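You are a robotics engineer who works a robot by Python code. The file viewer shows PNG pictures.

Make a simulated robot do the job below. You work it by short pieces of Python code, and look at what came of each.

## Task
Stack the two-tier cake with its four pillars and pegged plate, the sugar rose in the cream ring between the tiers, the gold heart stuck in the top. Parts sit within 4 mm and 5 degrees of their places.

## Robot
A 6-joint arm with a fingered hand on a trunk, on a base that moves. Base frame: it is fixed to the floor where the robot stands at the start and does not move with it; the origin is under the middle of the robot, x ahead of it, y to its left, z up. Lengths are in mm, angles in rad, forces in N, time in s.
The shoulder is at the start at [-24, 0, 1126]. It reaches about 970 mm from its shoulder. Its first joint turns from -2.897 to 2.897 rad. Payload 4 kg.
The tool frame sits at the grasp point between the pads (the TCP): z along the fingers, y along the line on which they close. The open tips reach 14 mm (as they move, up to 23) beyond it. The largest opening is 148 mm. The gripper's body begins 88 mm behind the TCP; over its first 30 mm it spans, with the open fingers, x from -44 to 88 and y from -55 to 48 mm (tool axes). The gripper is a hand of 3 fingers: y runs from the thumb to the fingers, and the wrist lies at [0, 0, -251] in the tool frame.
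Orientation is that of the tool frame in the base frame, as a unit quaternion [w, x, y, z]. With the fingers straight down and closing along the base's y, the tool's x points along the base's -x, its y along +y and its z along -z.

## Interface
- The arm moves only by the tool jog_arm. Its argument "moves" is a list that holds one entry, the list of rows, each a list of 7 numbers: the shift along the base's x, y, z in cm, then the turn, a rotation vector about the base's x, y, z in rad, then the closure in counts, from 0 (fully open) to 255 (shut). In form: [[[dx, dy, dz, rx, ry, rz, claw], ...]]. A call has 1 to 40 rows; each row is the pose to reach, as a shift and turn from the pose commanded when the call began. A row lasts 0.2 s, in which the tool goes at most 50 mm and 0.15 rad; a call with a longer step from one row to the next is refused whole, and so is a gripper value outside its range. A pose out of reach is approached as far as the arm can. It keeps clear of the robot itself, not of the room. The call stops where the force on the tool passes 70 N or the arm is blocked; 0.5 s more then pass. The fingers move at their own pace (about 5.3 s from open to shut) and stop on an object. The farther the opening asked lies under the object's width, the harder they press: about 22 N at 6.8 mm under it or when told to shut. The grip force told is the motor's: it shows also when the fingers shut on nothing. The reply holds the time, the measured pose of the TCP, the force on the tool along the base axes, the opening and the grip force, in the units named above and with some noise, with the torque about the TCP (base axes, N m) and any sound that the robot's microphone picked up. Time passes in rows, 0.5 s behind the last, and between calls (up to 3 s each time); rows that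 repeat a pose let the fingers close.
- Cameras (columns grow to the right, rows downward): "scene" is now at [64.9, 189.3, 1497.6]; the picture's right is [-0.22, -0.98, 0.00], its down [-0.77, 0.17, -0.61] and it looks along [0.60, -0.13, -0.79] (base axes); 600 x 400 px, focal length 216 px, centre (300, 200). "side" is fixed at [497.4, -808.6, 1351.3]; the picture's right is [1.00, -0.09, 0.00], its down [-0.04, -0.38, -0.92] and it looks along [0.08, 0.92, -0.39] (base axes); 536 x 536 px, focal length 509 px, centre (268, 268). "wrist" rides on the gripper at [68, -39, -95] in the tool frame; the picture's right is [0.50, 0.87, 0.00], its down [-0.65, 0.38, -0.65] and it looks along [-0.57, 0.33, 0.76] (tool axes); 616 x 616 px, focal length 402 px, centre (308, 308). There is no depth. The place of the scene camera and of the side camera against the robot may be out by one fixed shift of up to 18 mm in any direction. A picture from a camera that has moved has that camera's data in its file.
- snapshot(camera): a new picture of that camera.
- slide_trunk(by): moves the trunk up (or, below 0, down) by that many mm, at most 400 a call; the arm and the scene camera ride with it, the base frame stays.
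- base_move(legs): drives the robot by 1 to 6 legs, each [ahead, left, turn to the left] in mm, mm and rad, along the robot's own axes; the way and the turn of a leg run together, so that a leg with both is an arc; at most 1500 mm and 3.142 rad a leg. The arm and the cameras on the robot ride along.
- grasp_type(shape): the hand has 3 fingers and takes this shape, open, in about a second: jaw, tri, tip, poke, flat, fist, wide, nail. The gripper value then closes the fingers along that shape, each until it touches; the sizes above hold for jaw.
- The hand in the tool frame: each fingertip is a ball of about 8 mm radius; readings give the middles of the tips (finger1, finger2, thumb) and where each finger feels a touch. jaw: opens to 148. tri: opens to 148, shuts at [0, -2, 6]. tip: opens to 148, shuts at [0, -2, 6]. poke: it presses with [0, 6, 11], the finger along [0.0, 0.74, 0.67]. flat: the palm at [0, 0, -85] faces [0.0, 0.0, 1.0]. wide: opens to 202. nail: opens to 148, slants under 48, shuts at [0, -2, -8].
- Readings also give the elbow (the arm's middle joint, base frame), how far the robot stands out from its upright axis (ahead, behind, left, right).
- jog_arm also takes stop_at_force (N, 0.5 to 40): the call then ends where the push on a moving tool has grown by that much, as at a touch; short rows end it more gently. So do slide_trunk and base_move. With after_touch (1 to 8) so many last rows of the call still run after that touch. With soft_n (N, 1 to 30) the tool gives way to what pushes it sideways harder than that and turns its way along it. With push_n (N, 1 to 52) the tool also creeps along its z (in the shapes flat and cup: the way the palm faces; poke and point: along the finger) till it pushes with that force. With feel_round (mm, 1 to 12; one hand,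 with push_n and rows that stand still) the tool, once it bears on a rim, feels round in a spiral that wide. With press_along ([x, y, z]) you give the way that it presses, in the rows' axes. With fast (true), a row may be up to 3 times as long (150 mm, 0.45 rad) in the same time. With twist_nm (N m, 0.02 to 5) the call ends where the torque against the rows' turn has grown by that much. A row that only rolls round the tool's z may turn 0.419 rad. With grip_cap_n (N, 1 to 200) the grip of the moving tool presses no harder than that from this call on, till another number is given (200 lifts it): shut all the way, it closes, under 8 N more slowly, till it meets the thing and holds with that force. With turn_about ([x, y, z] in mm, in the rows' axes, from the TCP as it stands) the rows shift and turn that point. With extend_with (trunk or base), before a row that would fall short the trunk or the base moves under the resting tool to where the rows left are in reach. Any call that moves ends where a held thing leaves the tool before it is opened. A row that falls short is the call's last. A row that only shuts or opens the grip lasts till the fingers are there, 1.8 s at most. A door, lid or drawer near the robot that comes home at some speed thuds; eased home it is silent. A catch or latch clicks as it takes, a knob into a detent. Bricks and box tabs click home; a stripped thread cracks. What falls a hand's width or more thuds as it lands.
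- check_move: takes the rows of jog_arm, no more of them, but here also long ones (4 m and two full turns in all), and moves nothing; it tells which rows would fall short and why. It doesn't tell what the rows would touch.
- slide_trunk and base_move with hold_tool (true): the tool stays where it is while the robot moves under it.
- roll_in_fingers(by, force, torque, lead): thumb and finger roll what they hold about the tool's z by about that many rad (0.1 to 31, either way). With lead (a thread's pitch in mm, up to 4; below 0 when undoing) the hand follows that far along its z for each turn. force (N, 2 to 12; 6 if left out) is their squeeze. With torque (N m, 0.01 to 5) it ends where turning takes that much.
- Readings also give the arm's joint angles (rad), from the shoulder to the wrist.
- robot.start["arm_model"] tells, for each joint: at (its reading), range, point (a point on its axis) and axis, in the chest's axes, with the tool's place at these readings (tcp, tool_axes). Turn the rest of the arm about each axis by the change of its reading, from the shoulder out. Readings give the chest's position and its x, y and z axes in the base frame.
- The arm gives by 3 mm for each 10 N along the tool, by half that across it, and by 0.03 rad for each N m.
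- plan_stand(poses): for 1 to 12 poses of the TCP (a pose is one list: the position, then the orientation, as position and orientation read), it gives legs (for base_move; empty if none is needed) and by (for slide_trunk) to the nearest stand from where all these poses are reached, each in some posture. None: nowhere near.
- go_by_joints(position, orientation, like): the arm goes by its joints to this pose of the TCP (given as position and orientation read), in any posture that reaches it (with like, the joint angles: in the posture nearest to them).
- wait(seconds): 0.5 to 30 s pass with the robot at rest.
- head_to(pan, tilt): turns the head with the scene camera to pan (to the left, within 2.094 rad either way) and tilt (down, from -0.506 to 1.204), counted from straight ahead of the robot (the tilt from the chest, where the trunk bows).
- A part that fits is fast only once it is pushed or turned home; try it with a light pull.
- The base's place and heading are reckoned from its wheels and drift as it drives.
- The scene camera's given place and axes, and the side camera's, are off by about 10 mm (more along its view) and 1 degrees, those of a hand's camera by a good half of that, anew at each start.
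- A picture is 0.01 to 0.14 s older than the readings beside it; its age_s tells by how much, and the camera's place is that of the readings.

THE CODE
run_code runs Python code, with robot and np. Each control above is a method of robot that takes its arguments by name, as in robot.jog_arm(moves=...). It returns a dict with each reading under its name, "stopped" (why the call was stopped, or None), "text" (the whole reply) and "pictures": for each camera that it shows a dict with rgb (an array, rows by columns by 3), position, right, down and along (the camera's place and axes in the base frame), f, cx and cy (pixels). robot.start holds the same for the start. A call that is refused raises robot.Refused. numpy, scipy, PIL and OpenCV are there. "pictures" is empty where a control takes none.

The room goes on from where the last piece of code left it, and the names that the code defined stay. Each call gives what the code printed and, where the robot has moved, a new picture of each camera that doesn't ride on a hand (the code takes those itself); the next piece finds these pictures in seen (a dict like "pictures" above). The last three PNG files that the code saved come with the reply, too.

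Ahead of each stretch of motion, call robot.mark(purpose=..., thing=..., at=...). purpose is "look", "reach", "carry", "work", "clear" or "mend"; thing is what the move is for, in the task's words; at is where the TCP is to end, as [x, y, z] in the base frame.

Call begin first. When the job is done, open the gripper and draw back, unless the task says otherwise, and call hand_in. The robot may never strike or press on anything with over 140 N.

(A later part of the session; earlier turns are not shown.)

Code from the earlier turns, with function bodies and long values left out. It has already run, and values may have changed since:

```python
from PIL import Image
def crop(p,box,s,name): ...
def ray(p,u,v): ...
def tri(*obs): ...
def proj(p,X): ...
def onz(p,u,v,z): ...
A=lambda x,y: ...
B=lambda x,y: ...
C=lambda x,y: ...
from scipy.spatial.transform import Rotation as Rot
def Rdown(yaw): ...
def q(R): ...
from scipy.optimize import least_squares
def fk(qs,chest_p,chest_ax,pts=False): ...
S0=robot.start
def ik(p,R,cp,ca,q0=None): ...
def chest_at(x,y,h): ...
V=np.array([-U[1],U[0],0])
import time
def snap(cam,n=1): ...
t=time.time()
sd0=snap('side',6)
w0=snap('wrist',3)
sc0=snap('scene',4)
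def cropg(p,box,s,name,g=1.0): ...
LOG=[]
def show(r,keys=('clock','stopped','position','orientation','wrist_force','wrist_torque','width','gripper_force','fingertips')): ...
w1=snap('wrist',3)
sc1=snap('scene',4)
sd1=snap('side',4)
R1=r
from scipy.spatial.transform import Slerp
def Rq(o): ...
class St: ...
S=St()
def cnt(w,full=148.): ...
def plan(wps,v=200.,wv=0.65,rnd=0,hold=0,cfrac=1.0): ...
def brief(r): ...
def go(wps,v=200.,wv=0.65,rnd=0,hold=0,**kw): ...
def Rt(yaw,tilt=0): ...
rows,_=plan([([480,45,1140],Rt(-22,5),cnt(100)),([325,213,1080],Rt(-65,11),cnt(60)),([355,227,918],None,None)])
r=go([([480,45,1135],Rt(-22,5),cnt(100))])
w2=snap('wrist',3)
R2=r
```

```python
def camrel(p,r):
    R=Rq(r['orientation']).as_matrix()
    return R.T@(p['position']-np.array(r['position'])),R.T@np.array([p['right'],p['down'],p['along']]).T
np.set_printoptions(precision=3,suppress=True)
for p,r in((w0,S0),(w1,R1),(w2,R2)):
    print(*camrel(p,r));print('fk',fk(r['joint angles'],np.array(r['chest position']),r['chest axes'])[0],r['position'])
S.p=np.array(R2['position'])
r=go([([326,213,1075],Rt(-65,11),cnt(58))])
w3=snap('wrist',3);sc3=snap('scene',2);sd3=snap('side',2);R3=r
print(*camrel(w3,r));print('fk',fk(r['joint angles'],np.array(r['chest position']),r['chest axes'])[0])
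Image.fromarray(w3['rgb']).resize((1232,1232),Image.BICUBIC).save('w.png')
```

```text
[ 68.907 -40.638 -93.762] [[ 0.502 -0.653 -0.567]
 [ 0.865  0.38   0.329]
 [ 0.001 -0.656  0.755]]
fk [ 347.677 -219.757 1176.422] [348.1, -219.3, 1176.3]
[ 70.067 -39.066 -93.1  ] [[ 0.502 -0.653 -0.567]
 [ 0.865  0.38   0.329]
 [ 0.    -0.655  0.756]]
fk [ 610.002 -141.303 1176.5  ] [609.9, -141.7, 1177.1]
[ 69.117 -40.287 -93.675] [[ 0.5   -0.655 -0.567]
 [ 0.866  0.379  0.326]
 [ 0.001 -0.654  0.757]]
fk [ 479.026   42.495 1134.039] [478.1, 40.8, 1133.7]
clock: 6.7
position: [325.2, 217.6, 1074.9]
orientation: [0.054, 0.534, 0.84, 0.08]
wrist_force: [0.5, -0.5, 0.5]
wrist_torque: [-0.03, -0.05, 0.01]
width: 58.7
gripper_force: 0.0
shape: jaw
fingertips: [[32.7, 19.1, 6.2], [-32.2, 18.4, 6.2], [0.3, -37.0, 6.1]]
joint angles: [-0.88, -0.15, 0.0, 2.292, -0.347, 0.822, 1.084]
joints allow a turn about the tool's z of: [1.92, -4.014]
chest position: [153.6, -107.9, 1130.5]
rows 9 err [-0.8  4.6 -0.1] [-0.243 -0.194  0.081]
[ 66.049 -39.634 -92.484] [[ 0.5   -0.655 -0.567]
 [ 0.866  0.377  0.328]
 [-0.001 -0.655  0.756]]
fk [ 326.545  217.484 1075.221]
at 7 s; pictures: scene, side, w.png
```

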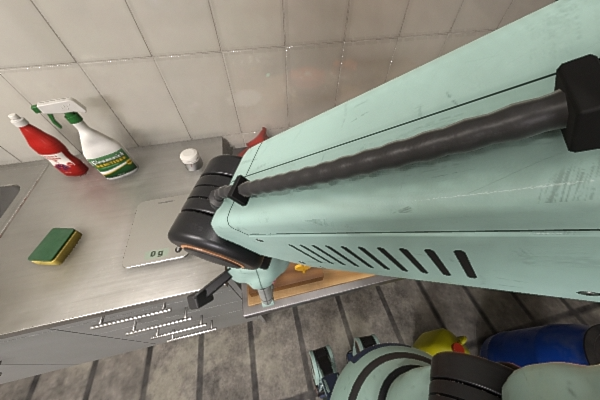

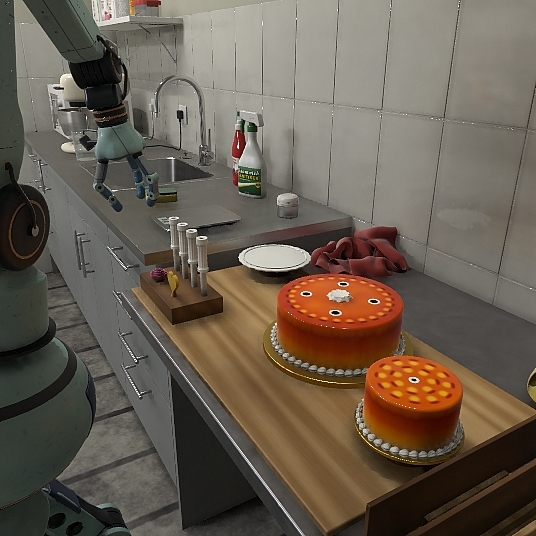

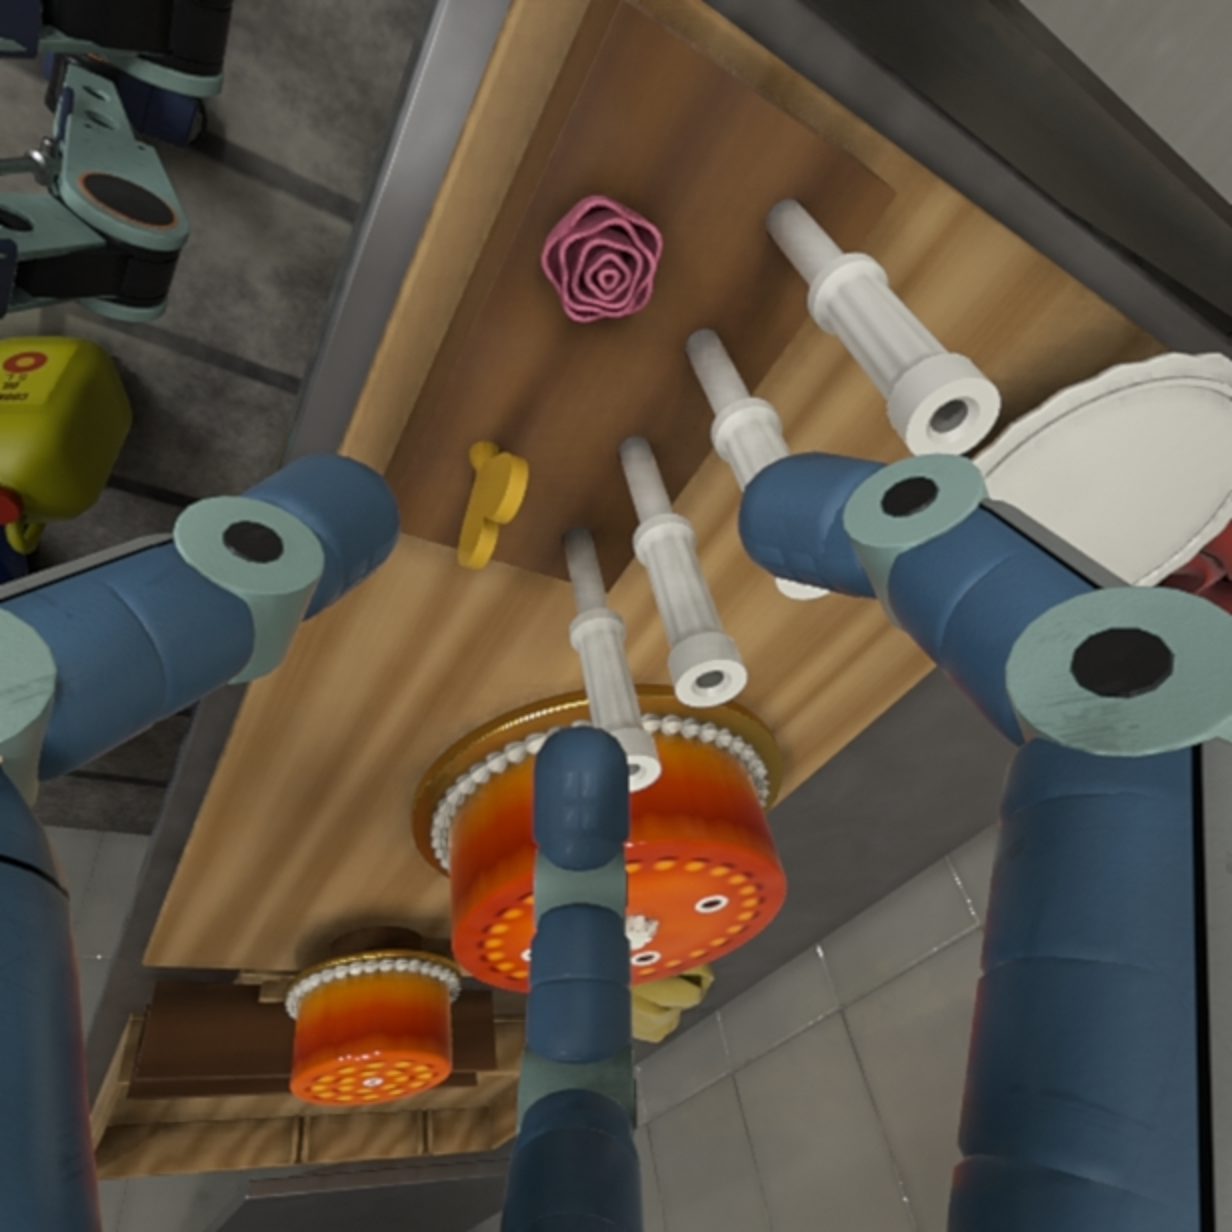

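```python
w3b=snap('wrist',3);sd3b=snap('side',3)
print(w3['position'],w3b['position'],w3['along'],w3b['along'])
import cv2
g=lambda p:cv2.cvtColor(p['f32'],cv2.COLOR_RGB2GRAY)
print(cv2.phaseCorrelate(g(w3)[50:220,250:500],g(w3b)[50:220,250:500]))
print(robot.check_move(moves=[[[0,0,0,0,0,0,S.c]]]))
def grid(p,box,s,name,g=1.0,step=10,marks=()):
    from PIL import ImageDraw
    a=(255*(p['f32']/255)**g).clip(0,255).astype(np.uint8) if 'f32' in p else p['rgb']
    im=Image.fromarray(a).crop(box); im=im.resize((im.width*s,im.height*s),Image.BICUBIC);d=ImageDraw.Draw(im)
    if step:
        for x in range(-(-box[0]//step)*step,box[2],step): d.line([((x-box[0])*s,0),((x-box[0])*s,8)],fill='cyan');d.text(((x-box[0])*s+2,8),str(x),fill='cyan')
        for y in range(-(-box[1]//step)*step,box[3],step): d.line([(0,(y-box[1])*s),(8,(y-box[1])*s)],fill='cyan');d.text((10,(y-box[1])*s-5),str(y),fill='cyan')
    for m in marks:
        x,y=(m[0]-box[0])*s,(m[1]-box[1])*s;d.ellipse([x-1.5,y-1.5,x+1.5,y+1.5],fill='lime')
    if name: im.save(name)
    return im
def ring(p,u,v,rad,ch=2):
    """centre of a white ring (continuous pixel coords) from its outer contour in blue channel"""
    s=8;x0,y0=int(u-rad),int(v-rad);a=p['f32'][y0:y0+2*rad+1,x0:x0+2*rad+1,ch]
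    a=cv2.resize(a,None,fx=s,fy=s,interpolation=cv2.INTER_CUBIC)
    bg=np.median(np.r_[a[0],a[-1],a[:,0],a[:,-1]]);th=bg+.4*(a.max()-bg)
    cs,_=cv2.findContours((a>th).astype(np.uint8),cv2.RETR_EXTERNAL,cv2.CHAIN_APPROX_NONE)
    big=max(len(c) for c in cs)
    h=cv2.convexHull(np.vstack([c for c in cs if len(c)>.25*big]));m=cv2.moments(h)
    return (x0+(m['m10']/m['m00']+.5)/s,y0+(m['m01']/m['m00']+.5)/s)
OBS={}
def addring(name,p,d,rad):
    for k,uv in d.items():
        OBS.setdefault(name,{})[k]=ring(p,*uv,rad)
    print(name,{k:np.round(v,2).tolist() for k,v in OBS[name].items()})
addring('w0',w0,{'hC':(284,410),'hB':(346,413),'hA':(338,446),'top':(110,391)},11)
addring('w1',w1,{'hC':(294,244),'hB':(370,279),'hA':(327,333),'hD':(257,305),'top':(41,77)},16)
addring('w2',w2,{'hC':(166,312),'hB':(247,291),'hA':(280,345),'hD':(207,362)},15)
addring('w3',w3b,{'hA':(355,452),'top':(186,541)},10)
addring('sd',sd1,{'hA':(343,284),'hB':(306,294),'hC':(335,313),'hD':(374,301),'top':(414,380)},8)
grid(sc1,(225,150,485,315),5,'a.png');grid(w2,(400,0,616,170),5,'b.png');grid(sd1,(130,200,240,335),8,'c.png')
```

```text
[ 245.7  253.8 1157.7] [ 245.7  253.8 1157.7] [ 0.665 -0.319 -0.676] [ 0.665 -0.319 -0.676]
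((-0.0027103734183953065, 0.00040071094394988904), 1.0000052600012885)
{'stopped': None, 'text': 'every row is in reach\nfingertips at the last pose, as now bent (base frame): [[331.0, 254.0, 1073.0], [357.0, 196.0, 1073.0], [295.0, 202.0, 1063.0]]', 'every row is in reach': '', 'fingertips at the last pose, as now bent (base frame)': [[331.0, 254.0, 1073.0], [357.0, 196.0, 1073.0], [295.0, 202.0, 1063.0]], 'pictures': {}}
w0 {'hC': [283.98, 410.73], 'hB': [346.28, 413.12], 'hA': [338.61, 446.49], 'top': [110.13, 391.74]}
w1 {'hC': [294.64, 244.42], 'hB': [370.24, 279.18], 'hA': [327.35, 333.22], 'hD': [257.66, 305.82], 'top': [41.56, 77.97]}
w2 {'hC': [166.26, 312.47], 'hB': [247.57, 290.93], 'hA': [280.0, 346.07], 'hD': [208.03, 362.76]}
w3 {'hA': [355.76, 452.02], 'top': [186.45, 541.06]}
sd {'hA': [342.48, 287.79], 'hB': [306.3, 293.86], 'hC': [335.44, 312.85], 'hD': [373.96, 301.51], 'top': [413.99, 380.02]}
at 7 s; pictures: scene, side, a.png, b.png, c.png
```

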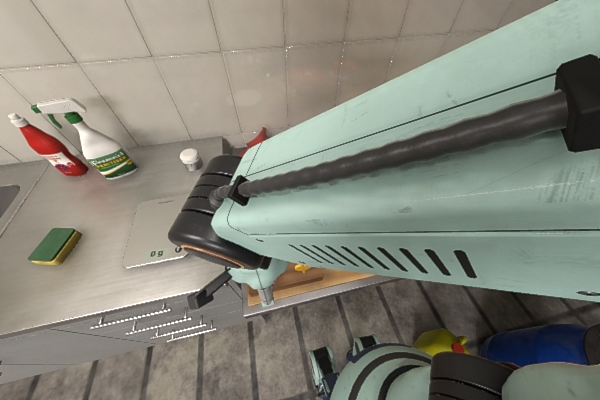

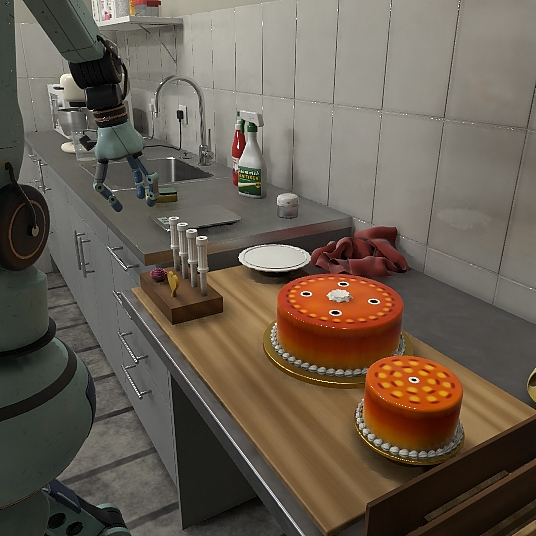

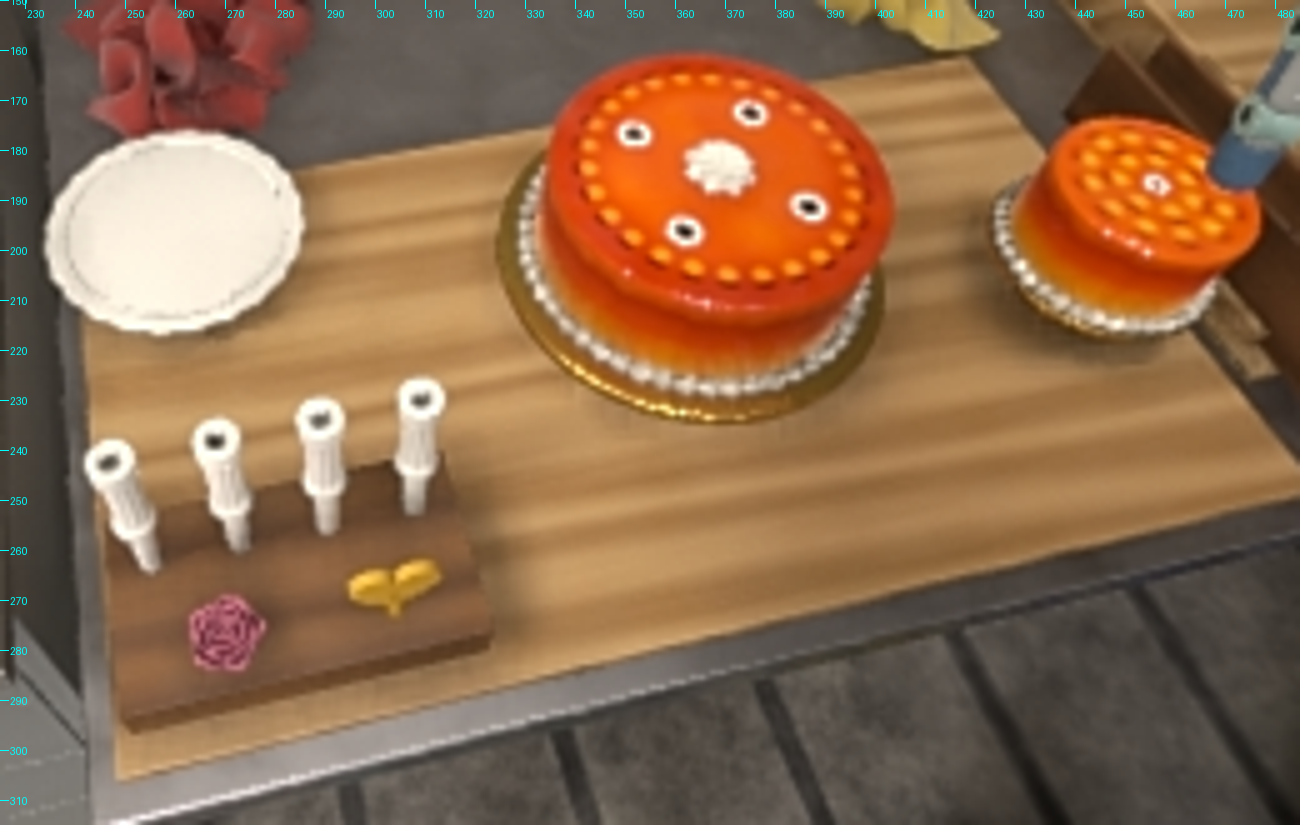

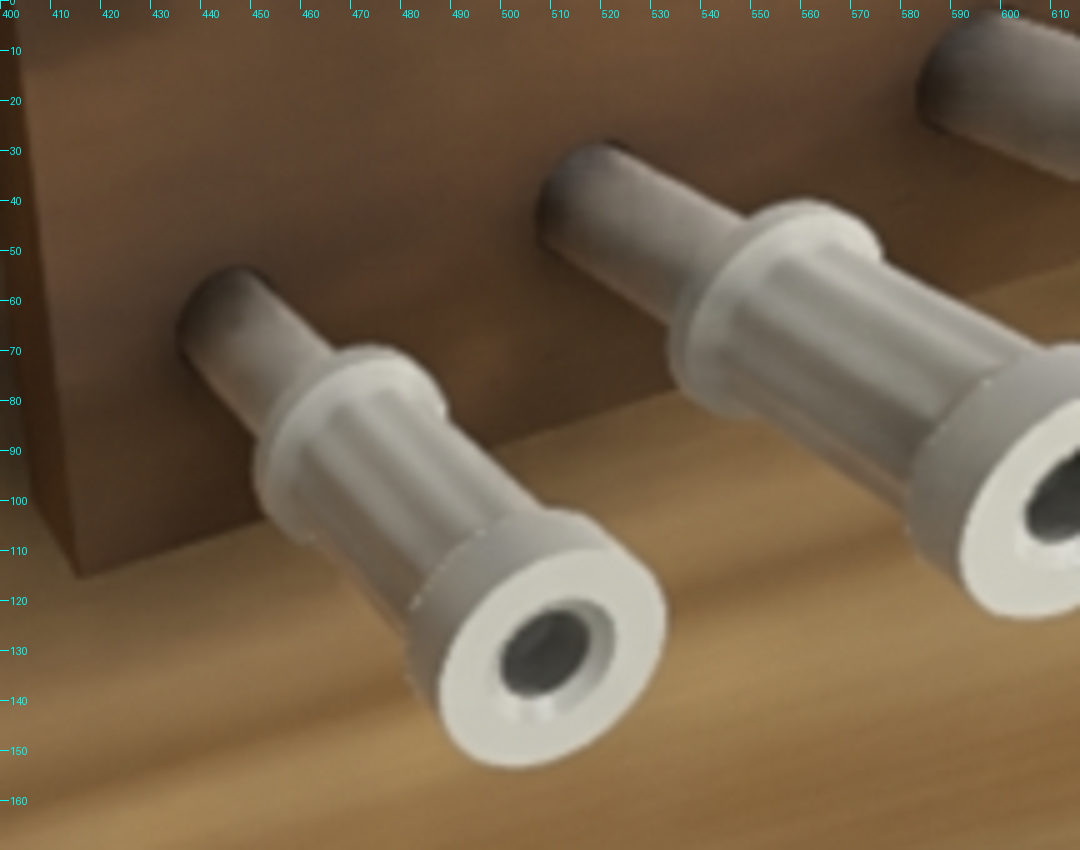

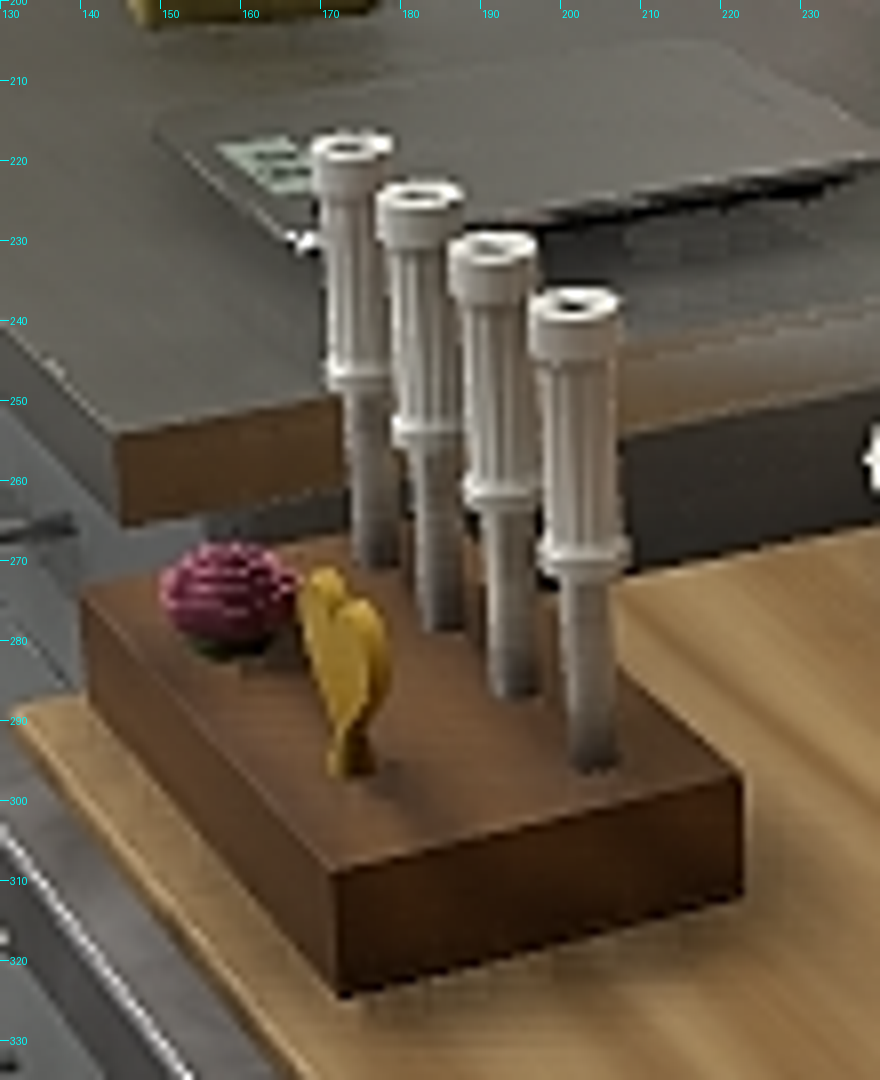

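```python
OBS['sd'].update({'hA':(343.2,284.0),'p1':(130+351/8,200+147/8),'p2':(130+420/8,200+196/8),'p3':(130+492/8,200+247/8),'p4':(130+575/8,200+305/8),
 'rkFR':(130+333/8,200+873/8),'rkBR':(130+741/8,200+773/8),'rkFL':(130+80/8,200+588/8),'rkBRb':(130+744/8,200+895/8),'rkFRb':(130+340/8,200+998/8),'bdFL':(130+10/8,200+711/8),'rose':(130+230/8,200+556/8)})
f5=lambda x,y:(225+x/5,150+y/5)
OBS['sc1']={'hA':f5(634,133),'hB':f5(685,231),'hC':f5(809,207),'hD':f5(751,113),'top':f5(1157,184),'p1':f5(110,462),'p2':f5(216,441),'p3':f5(320,419),'p4':f5(421,399),'bdFL':f5(116,779),'bdBR':f5(968,56),'rkFR':f5(494,631),'rkFL':f5(122,722)}
f0=lambda x,y:(180+x/5,100+y/5)
OBS['sc0']={'hA':f0(601,230),'hB':f0(673,289),'hC':f0(759,243),'hD':f0(686,187),'top':f0(994,152),'p1':f0(284,599),'p2':f0(371,550),'p3':f0(453,503),'p4':f0(529,460),'bdFL':f0(378,899),'bdBR':f0(826,116),'bdFR':f0(1165,341),'rkFR':f0(645,650)}
OBS['w2'].update({'p4':(400+553/5,657/5),'rkBR':(400+80/5,578/5),'bdBR':(91,386)})
OBS['w3'].update({'p1':(951.5/2,416.5/2),'p3':(711/2,682/2),'rkBR':(609/2,593/2),'rose':(608/2,278/2),'bdFR':(144/2,965/2)})
OBS['w0'].update({'rkBR':(40+880/2,250+190/2),'rkBRb':(40+864/2,250+158/2),'rkFRb':(40+923/2,250+30/2),'bdFR':(60,218.5)})
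VIEW={'w0':(w0,'wrist',0),'w1':(w1,'wrist',1),'w2':(w2,'wrist',1),'w3':(w3b,'wrist',1),'sc0':(sc0,'scene',0),'sc1':(sc1,'scene',1),'sd':(sd1,'side',1)}
def camM(p):
    M=np.array([p['right'],p['down'],p['along']]).T;u,_,vt=np.linalg.svd(M);return u@vt
def corr(p,m,e=np.zeros(6),b=None):
    M=camM(p);o=p['position']+M@(m[:3]+e[:3]);M=M@Rot.from_rotvec(np.radians(m[3:6]+e[3:])).as_matrix()
    if b is not None:
        Rz=Rot.from_euler('z',b[2],degrees=True).as_matrix();o=Rz@o+[b[0],b[1],0];M=Rz@M
    c=dict(p);c.update(position=o,right=M[:,0],down=M[:,1],along=M[:,2]);return c
EXTRA=[]
def BA(verbose=True):
    global MOUNT,PT,CAM
    names=sorted({k for v in OBS.values() for k in v});names=[n for n in names if sum(n in v for v in OBS.values())>1]
    vs=list(VIEW);cams=['wrist','scene','side']
    X0=[tri(*[(VIEW[v][0],*OBS[v][n]) for v in vs if n in OBS[v]])[0] for n in names]
    def un(x):
        m={c:x[6*i:6*i+6] for i,c in enumerate(cams)};b=x[18:21];e={v:x[21+6*i:27+6*i] for i,v in enumerate(vs)}
        X=dict(zip(names,x[21+6*len(vs):].reshape(-1,3)))
        C={v:corr(VIEW[v][0],m[VIEW[v][1]],e[v],b if VIEW[v][2]==0 else None) for v in vs}
        return m,b,e,X,C
    def f(x):
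        m,b,e,X,C=un(x);r=[m['wrist']/[5,5,7,.6,.6,.6],m['scene']/[15,15,20,1,1,1],m['side']/[15,15,20,1,1,1],b/[6,6,.7]]
        for v in vs:
            r.append(e[v]/[.7,.7,.7,.08,.08,.08]);ks=[k for k in OBS[v] if k in X]
            sg=np.array([1.0 if k.startswith(('rk','bd','rose')) else .3 for k in ks])[:,None]
            r.append(((proj(C[v],[X[k] for k in ks])-[OBS[v][k] for k in ks])/sg).ravel())
        H=np.array([X[k] for k in('hA','hB','hC','hD')]);r.append((H[:,2]-H[:,2].mean())/.2)
        z=np.array([X[k][2] for k in('p1','p2','p3','p4')]);r.append((z-z.mean())/.2)
        z=np.array([X[k][2] for k in('bdFL','bdFR','bdBR')]);r.append((z-z.mean())/1)
        for ex in EXTRA: r.append(ex(m,X,C))
        return np.concatenate(r)
    res=least_squares(f,np.r_[np.zeros(21+6*len(vs)),np.ravel(X0)],loss='soft_l1',f_scale=2)
    MOUNT,b,e,PT,CAM=un(res.x);sd_=np.sqrt(np.diag(np.linalg.inv(res.jac.T@res.jac)))
    if verbose:
        print('cost',res.cost,len(res.fun)-len(res.x));print(MOUNT,b,'sd',sd_[:6])
        for v in vs: print(v,e[v],{k:np.round(proj(CAM[v],PT[k])-OBS[v][k],1).tolist() for k in OBS[v] if k in PT and np.abs(proj(CAM[v],PT[k])-OBS[v][k]).max()>.6})
        for i,n in enumerate(names): print(n,PT[n],sd_[21+6*len(vs)+3*i:][:3])
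np.set_printoptions(precision=2,suppress=True,linewidth=160)
BA()
def tips(r): return Rq(r['orientation']).apply(r['fingertips'])+r['position']
grid(w3b,(100,180,500,460),3,'a.png',marks=proj(CAM['w3'],tips(R3)),step=20)
```

```text
cost 10.612759803631619 95
{'wrist': array([ 6.81, -0.51, -6.01,  0.41,  0.29,  0.33]), 'scene': array([-5.75,  1.99, 23.15, -0.3 , -0.31, -0.59]), 'side': array([-3.1 , -1.9 , 21.38,  0.16, -0.  , -0.51])} [-3.05  0.96  0.2 ] sd [2.59 3.77 5.17 0.12 0.24 0.25]
w0 [-0.23 -0.19  0.17  0.03 -0.02 -0.01] {'rkBR': [-0.5, 0.7], 'bdFR': [-0.2, 0.7]}
w1 [-0.05 -0.49  0.05  0.05 -0.   -0.  ] {}
w2 [ 0.72  0.32  0.01 -0.02  0.05  0.01] {}
w3 [-0.25  0.34 -0.3  -0.05 -0.01  0.01] {'rkBR': [-0.6, -0.4], 'bdFR': [-0.6, -0.7]}
sc0 [-0.19  0.1  -0.16 -0.01 -0.02  0.  ] {'bdBR': [-0.7, -0.1]}
sc1 [ 0.18 -0.1   0.18  0.    0.01 -0.  ] {}
sd [-0.01 -0.    0.02  0.   -0.   -0.  ] {}
bdBR [ 960.29 -216.21  858.17] [5.16 4.08 6.18]
bdFL [284.52 277.4  858.19] [3.64 3.22 6.1 ]
bdFR [ 600.66 -385.71  858.18] [3.52 4.58 6.09]
hA [714.37  59.07 954.81] [1.37 1.42 5.67]
hB [639.04  22.38 954.81] [1.4  1.63 5.66]
hC [675.71 -52.93 954.77] [1.64 2.09 5.66]
hD [751.1  -16.31 954.8 ] [1.67 1.9  5.67]
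p1 [ 388.    288.99 1017.91] [2.56 1.86 5.55]
p2 [ 409.46  244.25 1017.91] [2.42 1.78 5.55]
p3 [ 431.05  199.45 1017.99] [2.23 1.6  5.55]
p4 [ 452.55  154.29 1017.91] [2.13 1.54 5.55]
rkBR [490.14 145.02 895.49] [1.95 1.56 5.81]
rkBRb [490.34 146.32 860.99] [2.58 4.35 6.72]
rkFL [305.93 276.46 894.94] [3.59 3.72 6.43]
rkFR [391.47  98.49 894.17] [2.92 2.73 6.08]
rkFRb [392.04  98.03 861.26] [2.78 4.29 6.72]
rose [355.31 233.68 921.87] [2.88 2.04 6.01]
top [ 732.2  -262.33  965.54] [2.6  3.51 5.7 ]
at 7 s; pictures: a.png
```

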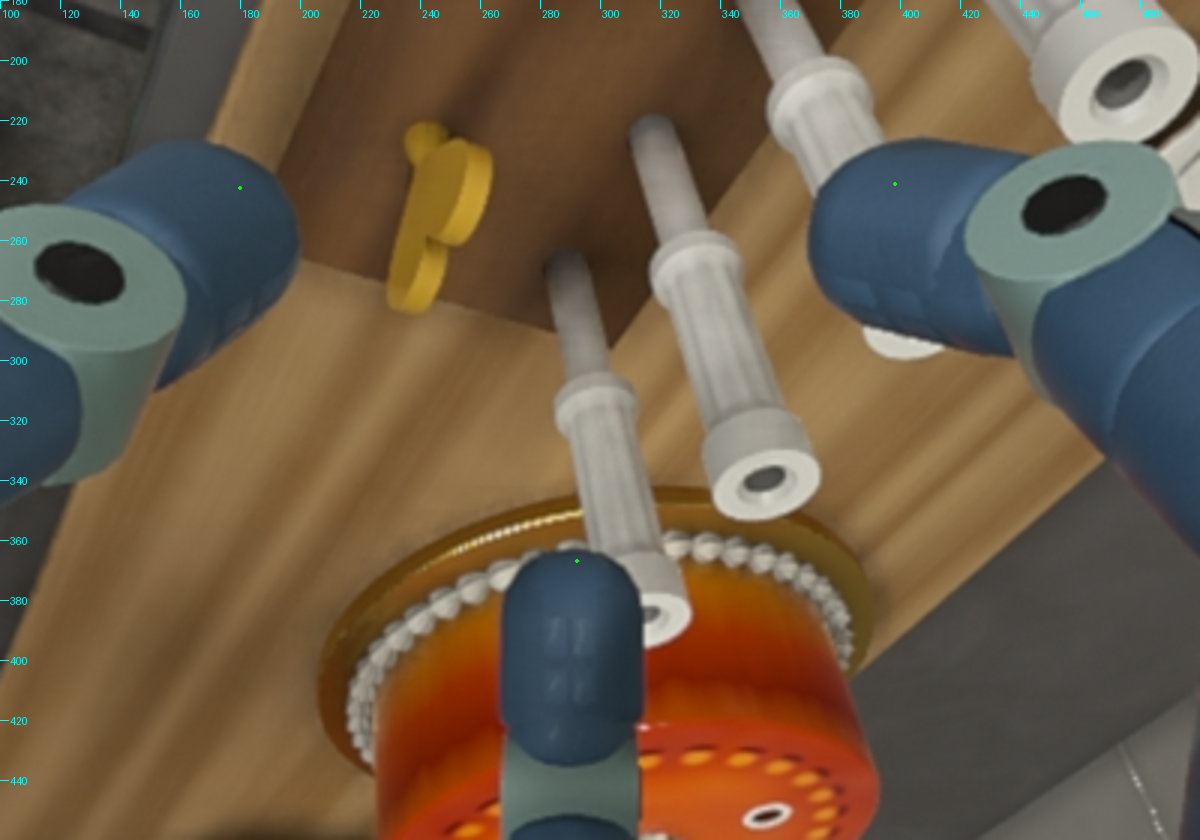

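```python
from scipy.ndimage import map_coordinates
Mt=np.array([[0.5,-0.6548,-0.5668],[0.866,0.378,0.3273],[0,-0.6545,0.7561]]);u_,_,vt_=np.linalg.svd(Mt);Mt=u_@vt_
Ot=np.array([68.3,-39.4,-94.5])
TC=dict(position=Ot,right=Mt[:,0],down=Mt[:,1],along=Mt[:,2],f=w1['f'],cx=308.,cy=308.)
def samp(a,uv): return map_coordinates(a,[uv[...,1]-.5,uv[...,0]-.5],order=1,mode='nearest')
def tipedge(p,c,r0,angs):
    out=[]
    for a in np.radians(angs):
        t=np.arange(r0*.6,r0*1.6,.25);uv=np.array(c)+t[:,None]*[np.cos(a),np.sin(a)]
        col=np.stack([samp(p['f32'][...,k],uv) for k in range(3)],1)
        bl=col[:,2]-col[:,0];i=np.argmax(bl<8)
        gr=np.linalg.norm(np.gradient(col,axis=0),axis=1);j0=max(i-8,0);w=gr[j0:i+9]**2
        out.append((uv[j0:i+9]*w[:,None]).sum(0)/w.sum())
    return np.array(out)
FT=[]
m0=np.array([6.8,-5,-2,.41,.29,.33])
for p,r in((w1,R1),(w2,R2),(w3b,R3)):
    for i,ft in enumerate(r['fingertips']):
        ft=np.array(ft);c=proj(corr(TC,m0),ft);r0=8.5*401/np.linalg.norm(ft-Ot)
        a0={0:-150,1:-90,2:-35}[i]
        if p is w1 and i==2: continue
        FT.append((p,ft,tipedge(p,c,r0*(1.25 if p is w1 and i==0 else 1),np.linspace(a0-60,a0+60,13))))
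def ftres(m,X=None,C=None,ret=False):
    c=corr(TC,m['wrist']);D=[]
    for p,ft,E in FT:
        d=c['along']+np.outer((E[:,0]-308)/c['f'],c['right'])+np.outer((E[:,1]-308)/c['f'],c['down']);d/=np.linalg.norm(d,axis=1)[:,None]
        D.append(np.linalg.norm(np.cross(d,ft-c['position']),axis=1))
    if ret: return D
    D=np.concatenate(D);return np.r_[(D-np.median(D))/1.2,(np.median(D)-8)/.5]
EXTRA[:]=[ftres];BA()
for D in ftres(MOUNT,ret=True): print(D)
grid(w3b,(100,180,500,460),3,'a.png',marks=np.vstack([E for p,ft,E in FT if p is w3b]+[proj(corr(TC,MOUNT['wrist']),R3['fingertips'])]),step=20)
```

```text
cost 21.699675105854688 200
{'wrist': array([ 6.02, -5.67,  3.74,  0.5 ,  0.25,  0.35]), 'scene': array([-4.49,  5.73, 34.78, -0.37, -0.3 , -0.58]), 'side': array([-1.  ,  6.63, 28.86,  0.12, -0.01, -0.43])} [-2.11  2.17  0.19] sd [0.35 0.47 0.83 0.11 0.13 0.13]
w0 [-0.24 -0.13  0.12  0.02 -0.02 -0.  ] {'rkBR': [-0.4, 0.7], 'bdFR': [-0.2, 0.8]}
w1 [-0.12 -0.66  0.12  0.05 -0.01  0.  ] {}
w2 [ 0.81  0.13 -0.03 -0.02  0.06 -0.  ] {}
w3 [-0.11  0.54 -0.37 -0.08 -0.   -0.  ] {'bdFR': [-0.6, -0.6]}
sc0 [-0.21  0.09 -0.18 -0.   -0.02 -0.  ] {'bdBR': [-0.7, -0.1]}
sc1 [ 0.2  -0.07  0.21 -0.    0.02 -0.  ] {}
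sd [-0.    0.01  0.03  0.   -0.   -0.  ] {}
bdBR [ 959.63 -215.22  848.86] [4.31 2.58 2.37]
bdFL [287.71 276.28 848.92] [1.94 2.32 2.17]
bdFR [ 602.3  -384.17  848.84] [1.95 1.98 2.11]
hA [715.71  58.66 944.91] [0.97 0.89 1.18]
hB [640.74  22.2  944.94] [0.82 0.8  1.17]
hC [677.21 -52.77 944.9 ] [0.91 0.88 1.16]
hD [752.25 -16.37 944.89] [1.09 0.98 1.19]
p1 [ 390.93  287.69 1008.08] [0.92 0.77 1.03]
p2 [ 412.27  243.15 1008.08] [0.97 0.91 1.03]
p3 [ 433.73  198.5  1008.16] [0.9  0.68 1.  ]
p4 [ 455.2   153.6  1008.08] [0.74 0.73 1.02]
rkBR [492.46 144.32 886.06] [0.99 0.97 1.54]
rkBRb [492.56 145.37 851.84] [2.   4.18 3.65]
rkFL [309.04 275.22 885.74] [2.06 3.09 3.13]
rkFR [394.14  98.02 884.94] [1.74 2.06 2.42]
rkFRb [394.71  97.39 852.28] [1.57 3.94 3.77]
rose [358.2  232.63 912.5 ] [1.32 0.97 2.32]
top [ 733.45 -261.31  955.61] [1.25 1.29 1.32]
[8.35 8.53 8.16 8.29 8.4  8.8  9.27 9.27 9.22 9.08 9.   8.63 8.37]
[8.65 8.6  8.58 8.43 7.89 7.94 7.93 8.05 8.05 8.51 9.04 9.16 9.92]
[7.19 7.49 8.02 8.31 8.35 8.36 8.36 8.54 8.62 8.89 8.86 8.88 8.91]
[9.04 8.72 8.22 8.02 8.07 8.08 8.03 7.97 7.85 7.76 7.84 8.05 8.43]
[9.11 9.11 9.2  9.25 9.26 9.12 9.3  9.17 9.22 9.4  9.17 9.06 8.97]
[9.31 9.3  9.16 9.05 8.93 8.93 9.09 8.95 8.83 8.76 8.58 8.54 8.46]
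[8.51 8.59 8.58 8.52 8.53 8.32 8.31 8.44 8.48 8.54 8.85 8.88 9.12]
[8.57 8.46 8.33 8.24 8.28 8.32 8.09 8.08 8.04 8.01 8.1  8.07 8.15]
at 7 s; pictures: a.png
```

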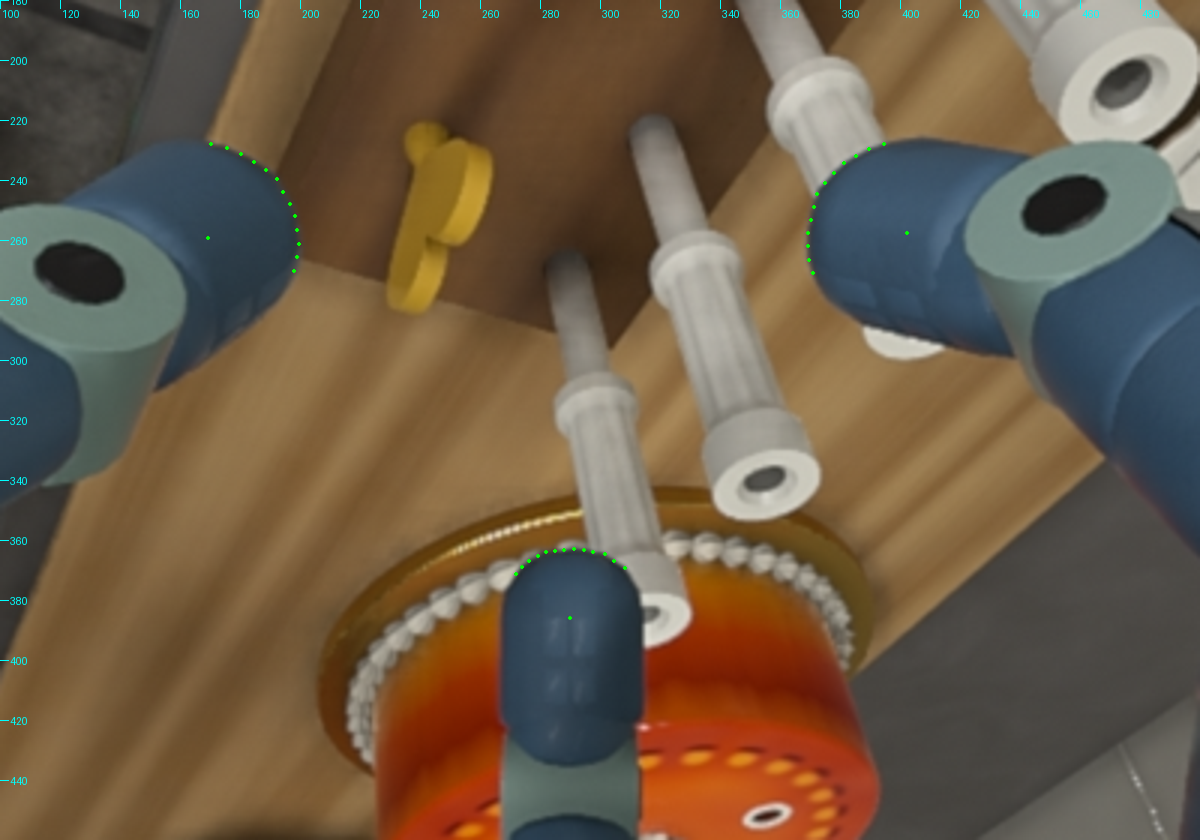

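```python
def circ(c,r,n=36,R=None):
    a=np.linspace(0,2*np.pi,n,endpoint=False);X=r*np.c_[np.cos(a),np.sin(a),0*a]
    if R is not None: X=R.apply(X)
    return X+np.array(c)
Z=np.array([0,0,1.])
ro=PT['rose'][:2]
def pil(top,R=None,n=16):
    ax=Z if R is None else R.apply(Z)
    return np.vstack([circ(top-ax*h,r,n,R) for h,r in((0,11),(0,5.5),(12,11),(68,11),(72,11),(122.5,6))])
X=np.vstack([circ([*ro,904],18.5),circ([*ro,885.5],11,20),[PT['rose']],pil(PT['p4']),pil(PT['p1'])])
grid(sd1,(135,205,230,315),10,'a.png',g=.7,marks=proj(CAM['sd'],X))
grid(w3b,(250,80,510,240),5,'b.png',marks=proj(CAM['w3'],X))
grid(w1,(240,220,390,350),7,'c.png',g=1.5,marks=proj(CAM['w1'],np.vstack([circ(PT[k],r,16) for k in('hA','hB','hC','hD') for r in(5,10)]+[circ(np.mean([PT[k] for k in('hA','hB','hC','hD')],0),r,24) for r in(0,18)])))
```

```text
at 7 s; pictures: a.png, b.png, c.png
```

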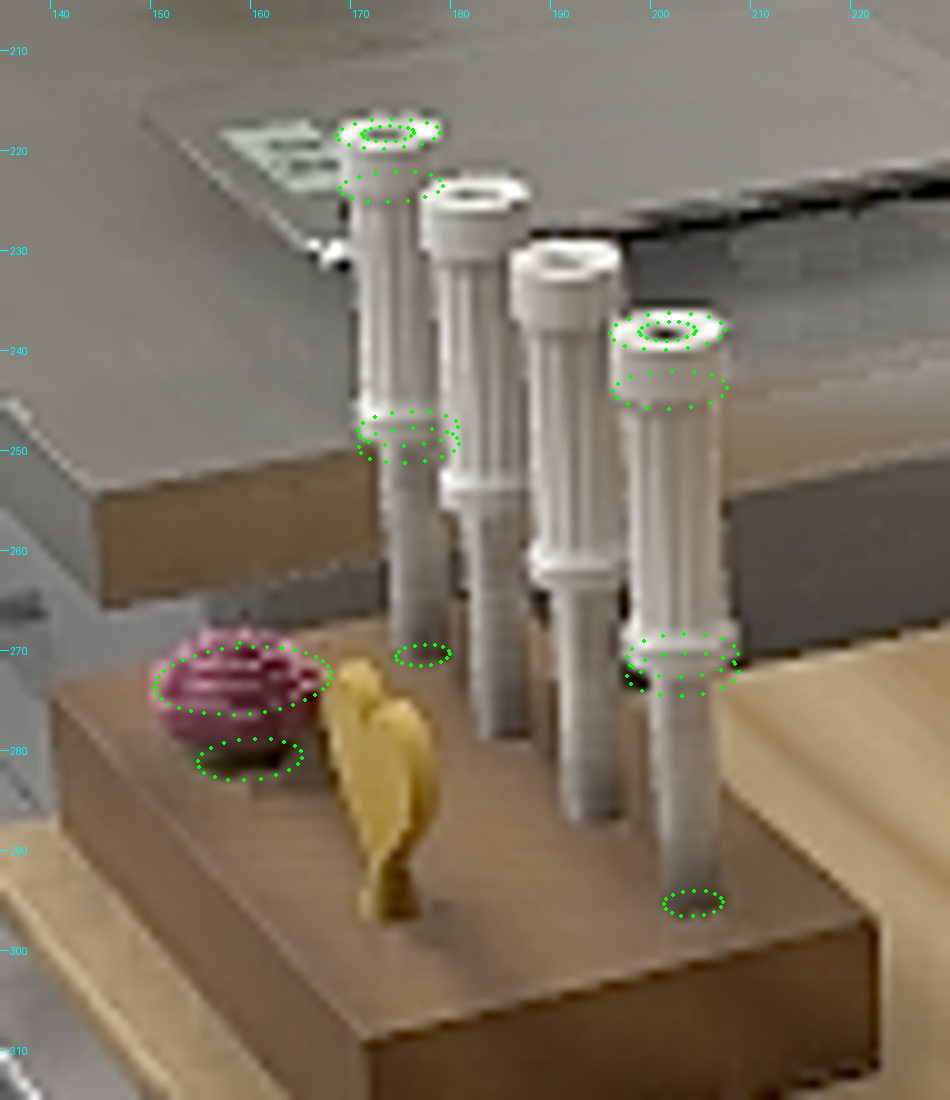

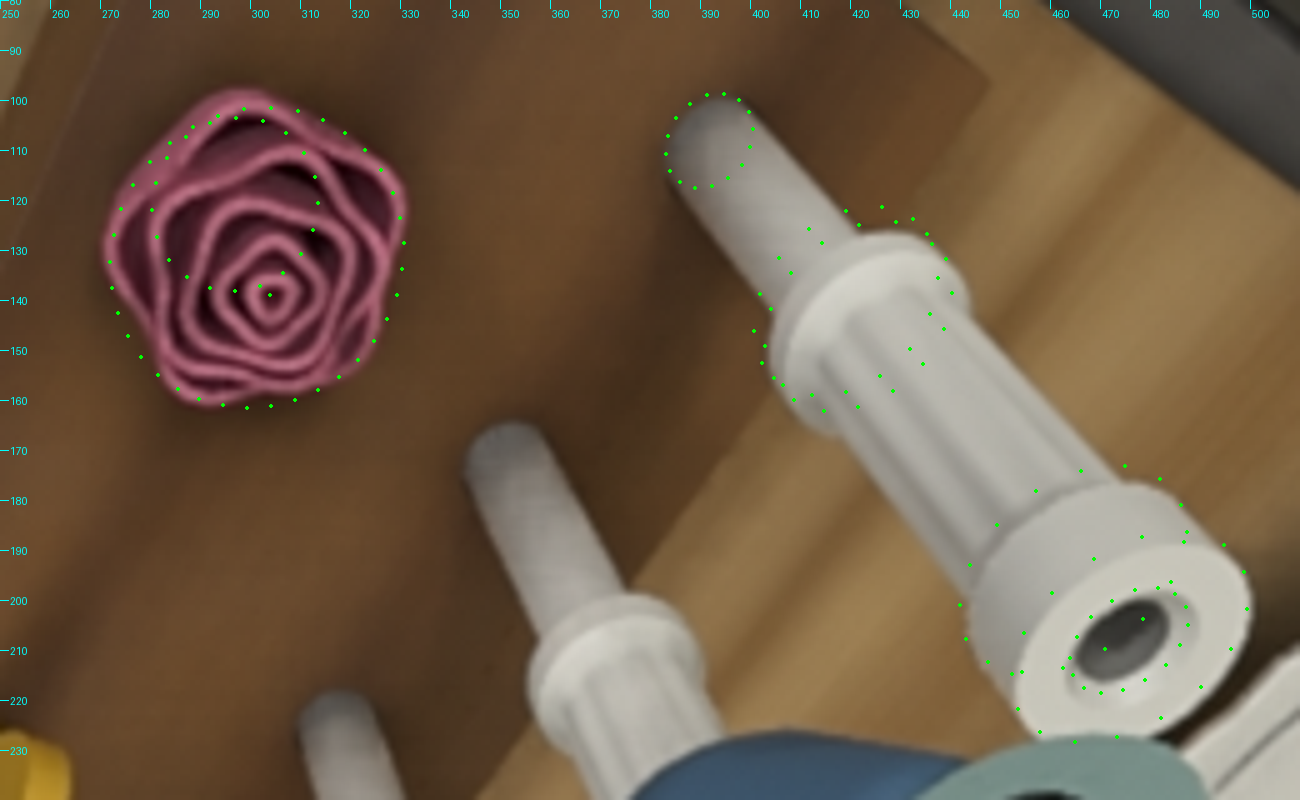

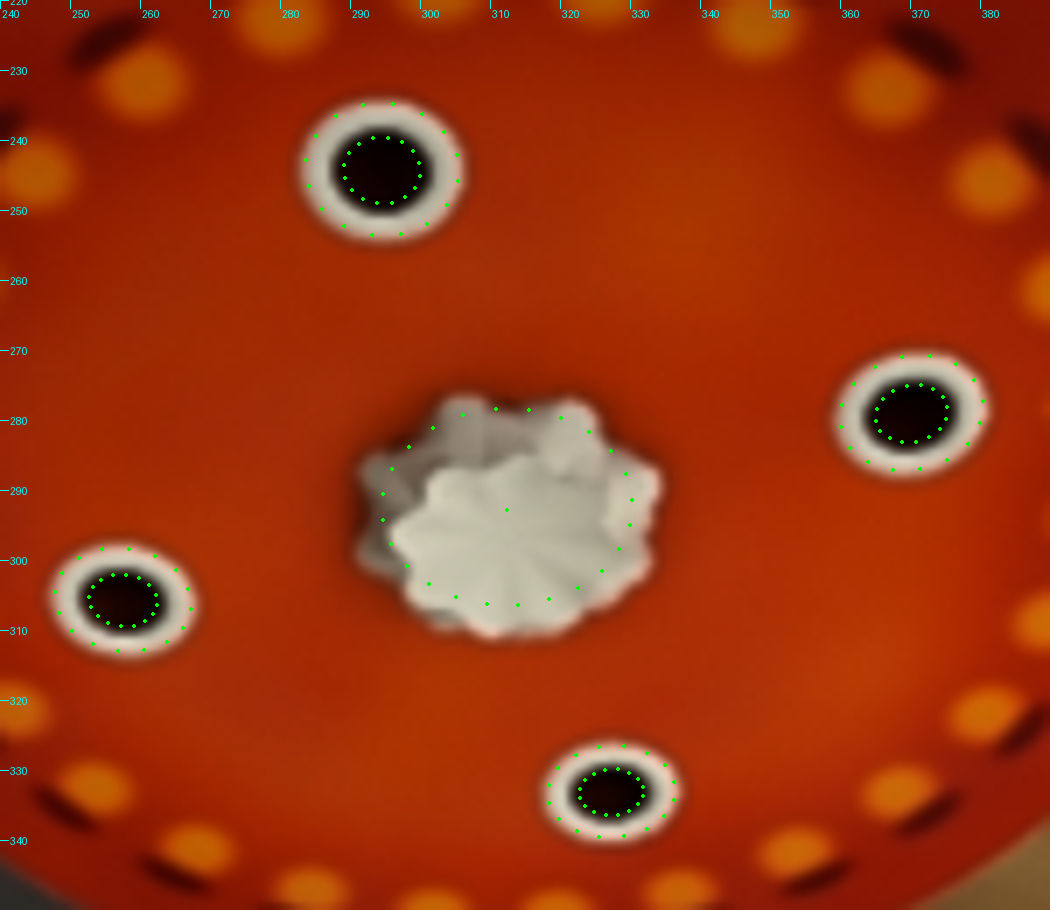

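```python
def campose(p):
    R=camM(p)@Mt.T;return p['position']-R@Ot,Rot.from_matrix(R)
def fkpose(r):
    p,R=fk(r['joint angles'],np.array(r['chest position']),r['chest axes']);return p,Rot.from_matrix(R)
def look(r=None,n=3):
    r=r or S.last
    w=snap('wrist',n);w['read']={k:v for k,v in r.items() if k!='pictures'};w['cmd']=(S.p.copy(),S.R)
    a,Ra=campose(w);b,Rb=fkpose(r)
    print('cmd',S.p,'cam',a-S.p,'fk',b-S.p,'read',np.array(r['position'])-S.p)
    print('rot cam',np.degrees((Ra*S.R.inv()).as_rotvec()),'fk',np.degrees((Rb*S.R.inv()).as_rotvec()),'read',np.degrees((Rq(r['orientation'])*S.R.inv()).as_rotvec()))
    return w
print(campose(w3b)[0])
S.p=np.array([326.6,217.0,1075.4])
Rr=Rt(-65,10);zr=Rr.apply(Z)
roseG=np.array([*ro,903.5])-6*zr
print(roseG)
robot.mark(purpose='reach',thing='sugar rose',at=roseG.tolist())
r=go([(roseG,Rr,cnt(54))],v=140)
w4=look();sd4=snap('side',3)
c4=corr(w4,MOUNT['wrist'])
grid(w4,(0,0,616,616),2,'a.png',marks=proj(c4,np.vstack([circ([*ro,904],18.5),[PT['rose']]]+[[PT[k]] for k in PT])),step=50)
grid(sd4,(80,170,240,330),6,'b.png',g=.7)
```

```text
[ 326.36  215.67 1072.92]
[357.26 232.19 909.41]
clock: 8.7
position: [357.6, 231.6, 907.7]
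orientation: [0.048, 0.535, 0.84, 0.071]
wrist_force: [-1.0, -0.3, 0.2]
wrist_torque: [0.01, 0.0, -0.02]
width: 53.3
gripper_force: 0.0
shape: jaw
fingertips: [[29.3, 16.8, 6.4], [-29.1, 18.1, 6.9], [0.4, -34.6, 6.3]]
joint angles: [-0.738, 0.281, 0.0, 2.374, -0.672, 0.33, 1.349]
joints allow a turn about the tool's z of: [1.571, -4.363]
chest position: [153.6, -107.8, 1130.5]
rows 9 err [ 0.34 -0.59 -1.71] [-0.31  0.04 -0.01]
cmd [357.26 232.19 909.41] cam [ 0.08 -0.69 -2.28] fk [ 0.36  0.04 -1.56] read [ 0.34 -0.59 -1.71]
rot cam [-0.25  0.08  0.1 ] fk [-0.34  0.12  0.07] read [-0.31  0.04 -0.01]
at 9 s; pictures: scene, side, a.png, b.png
```

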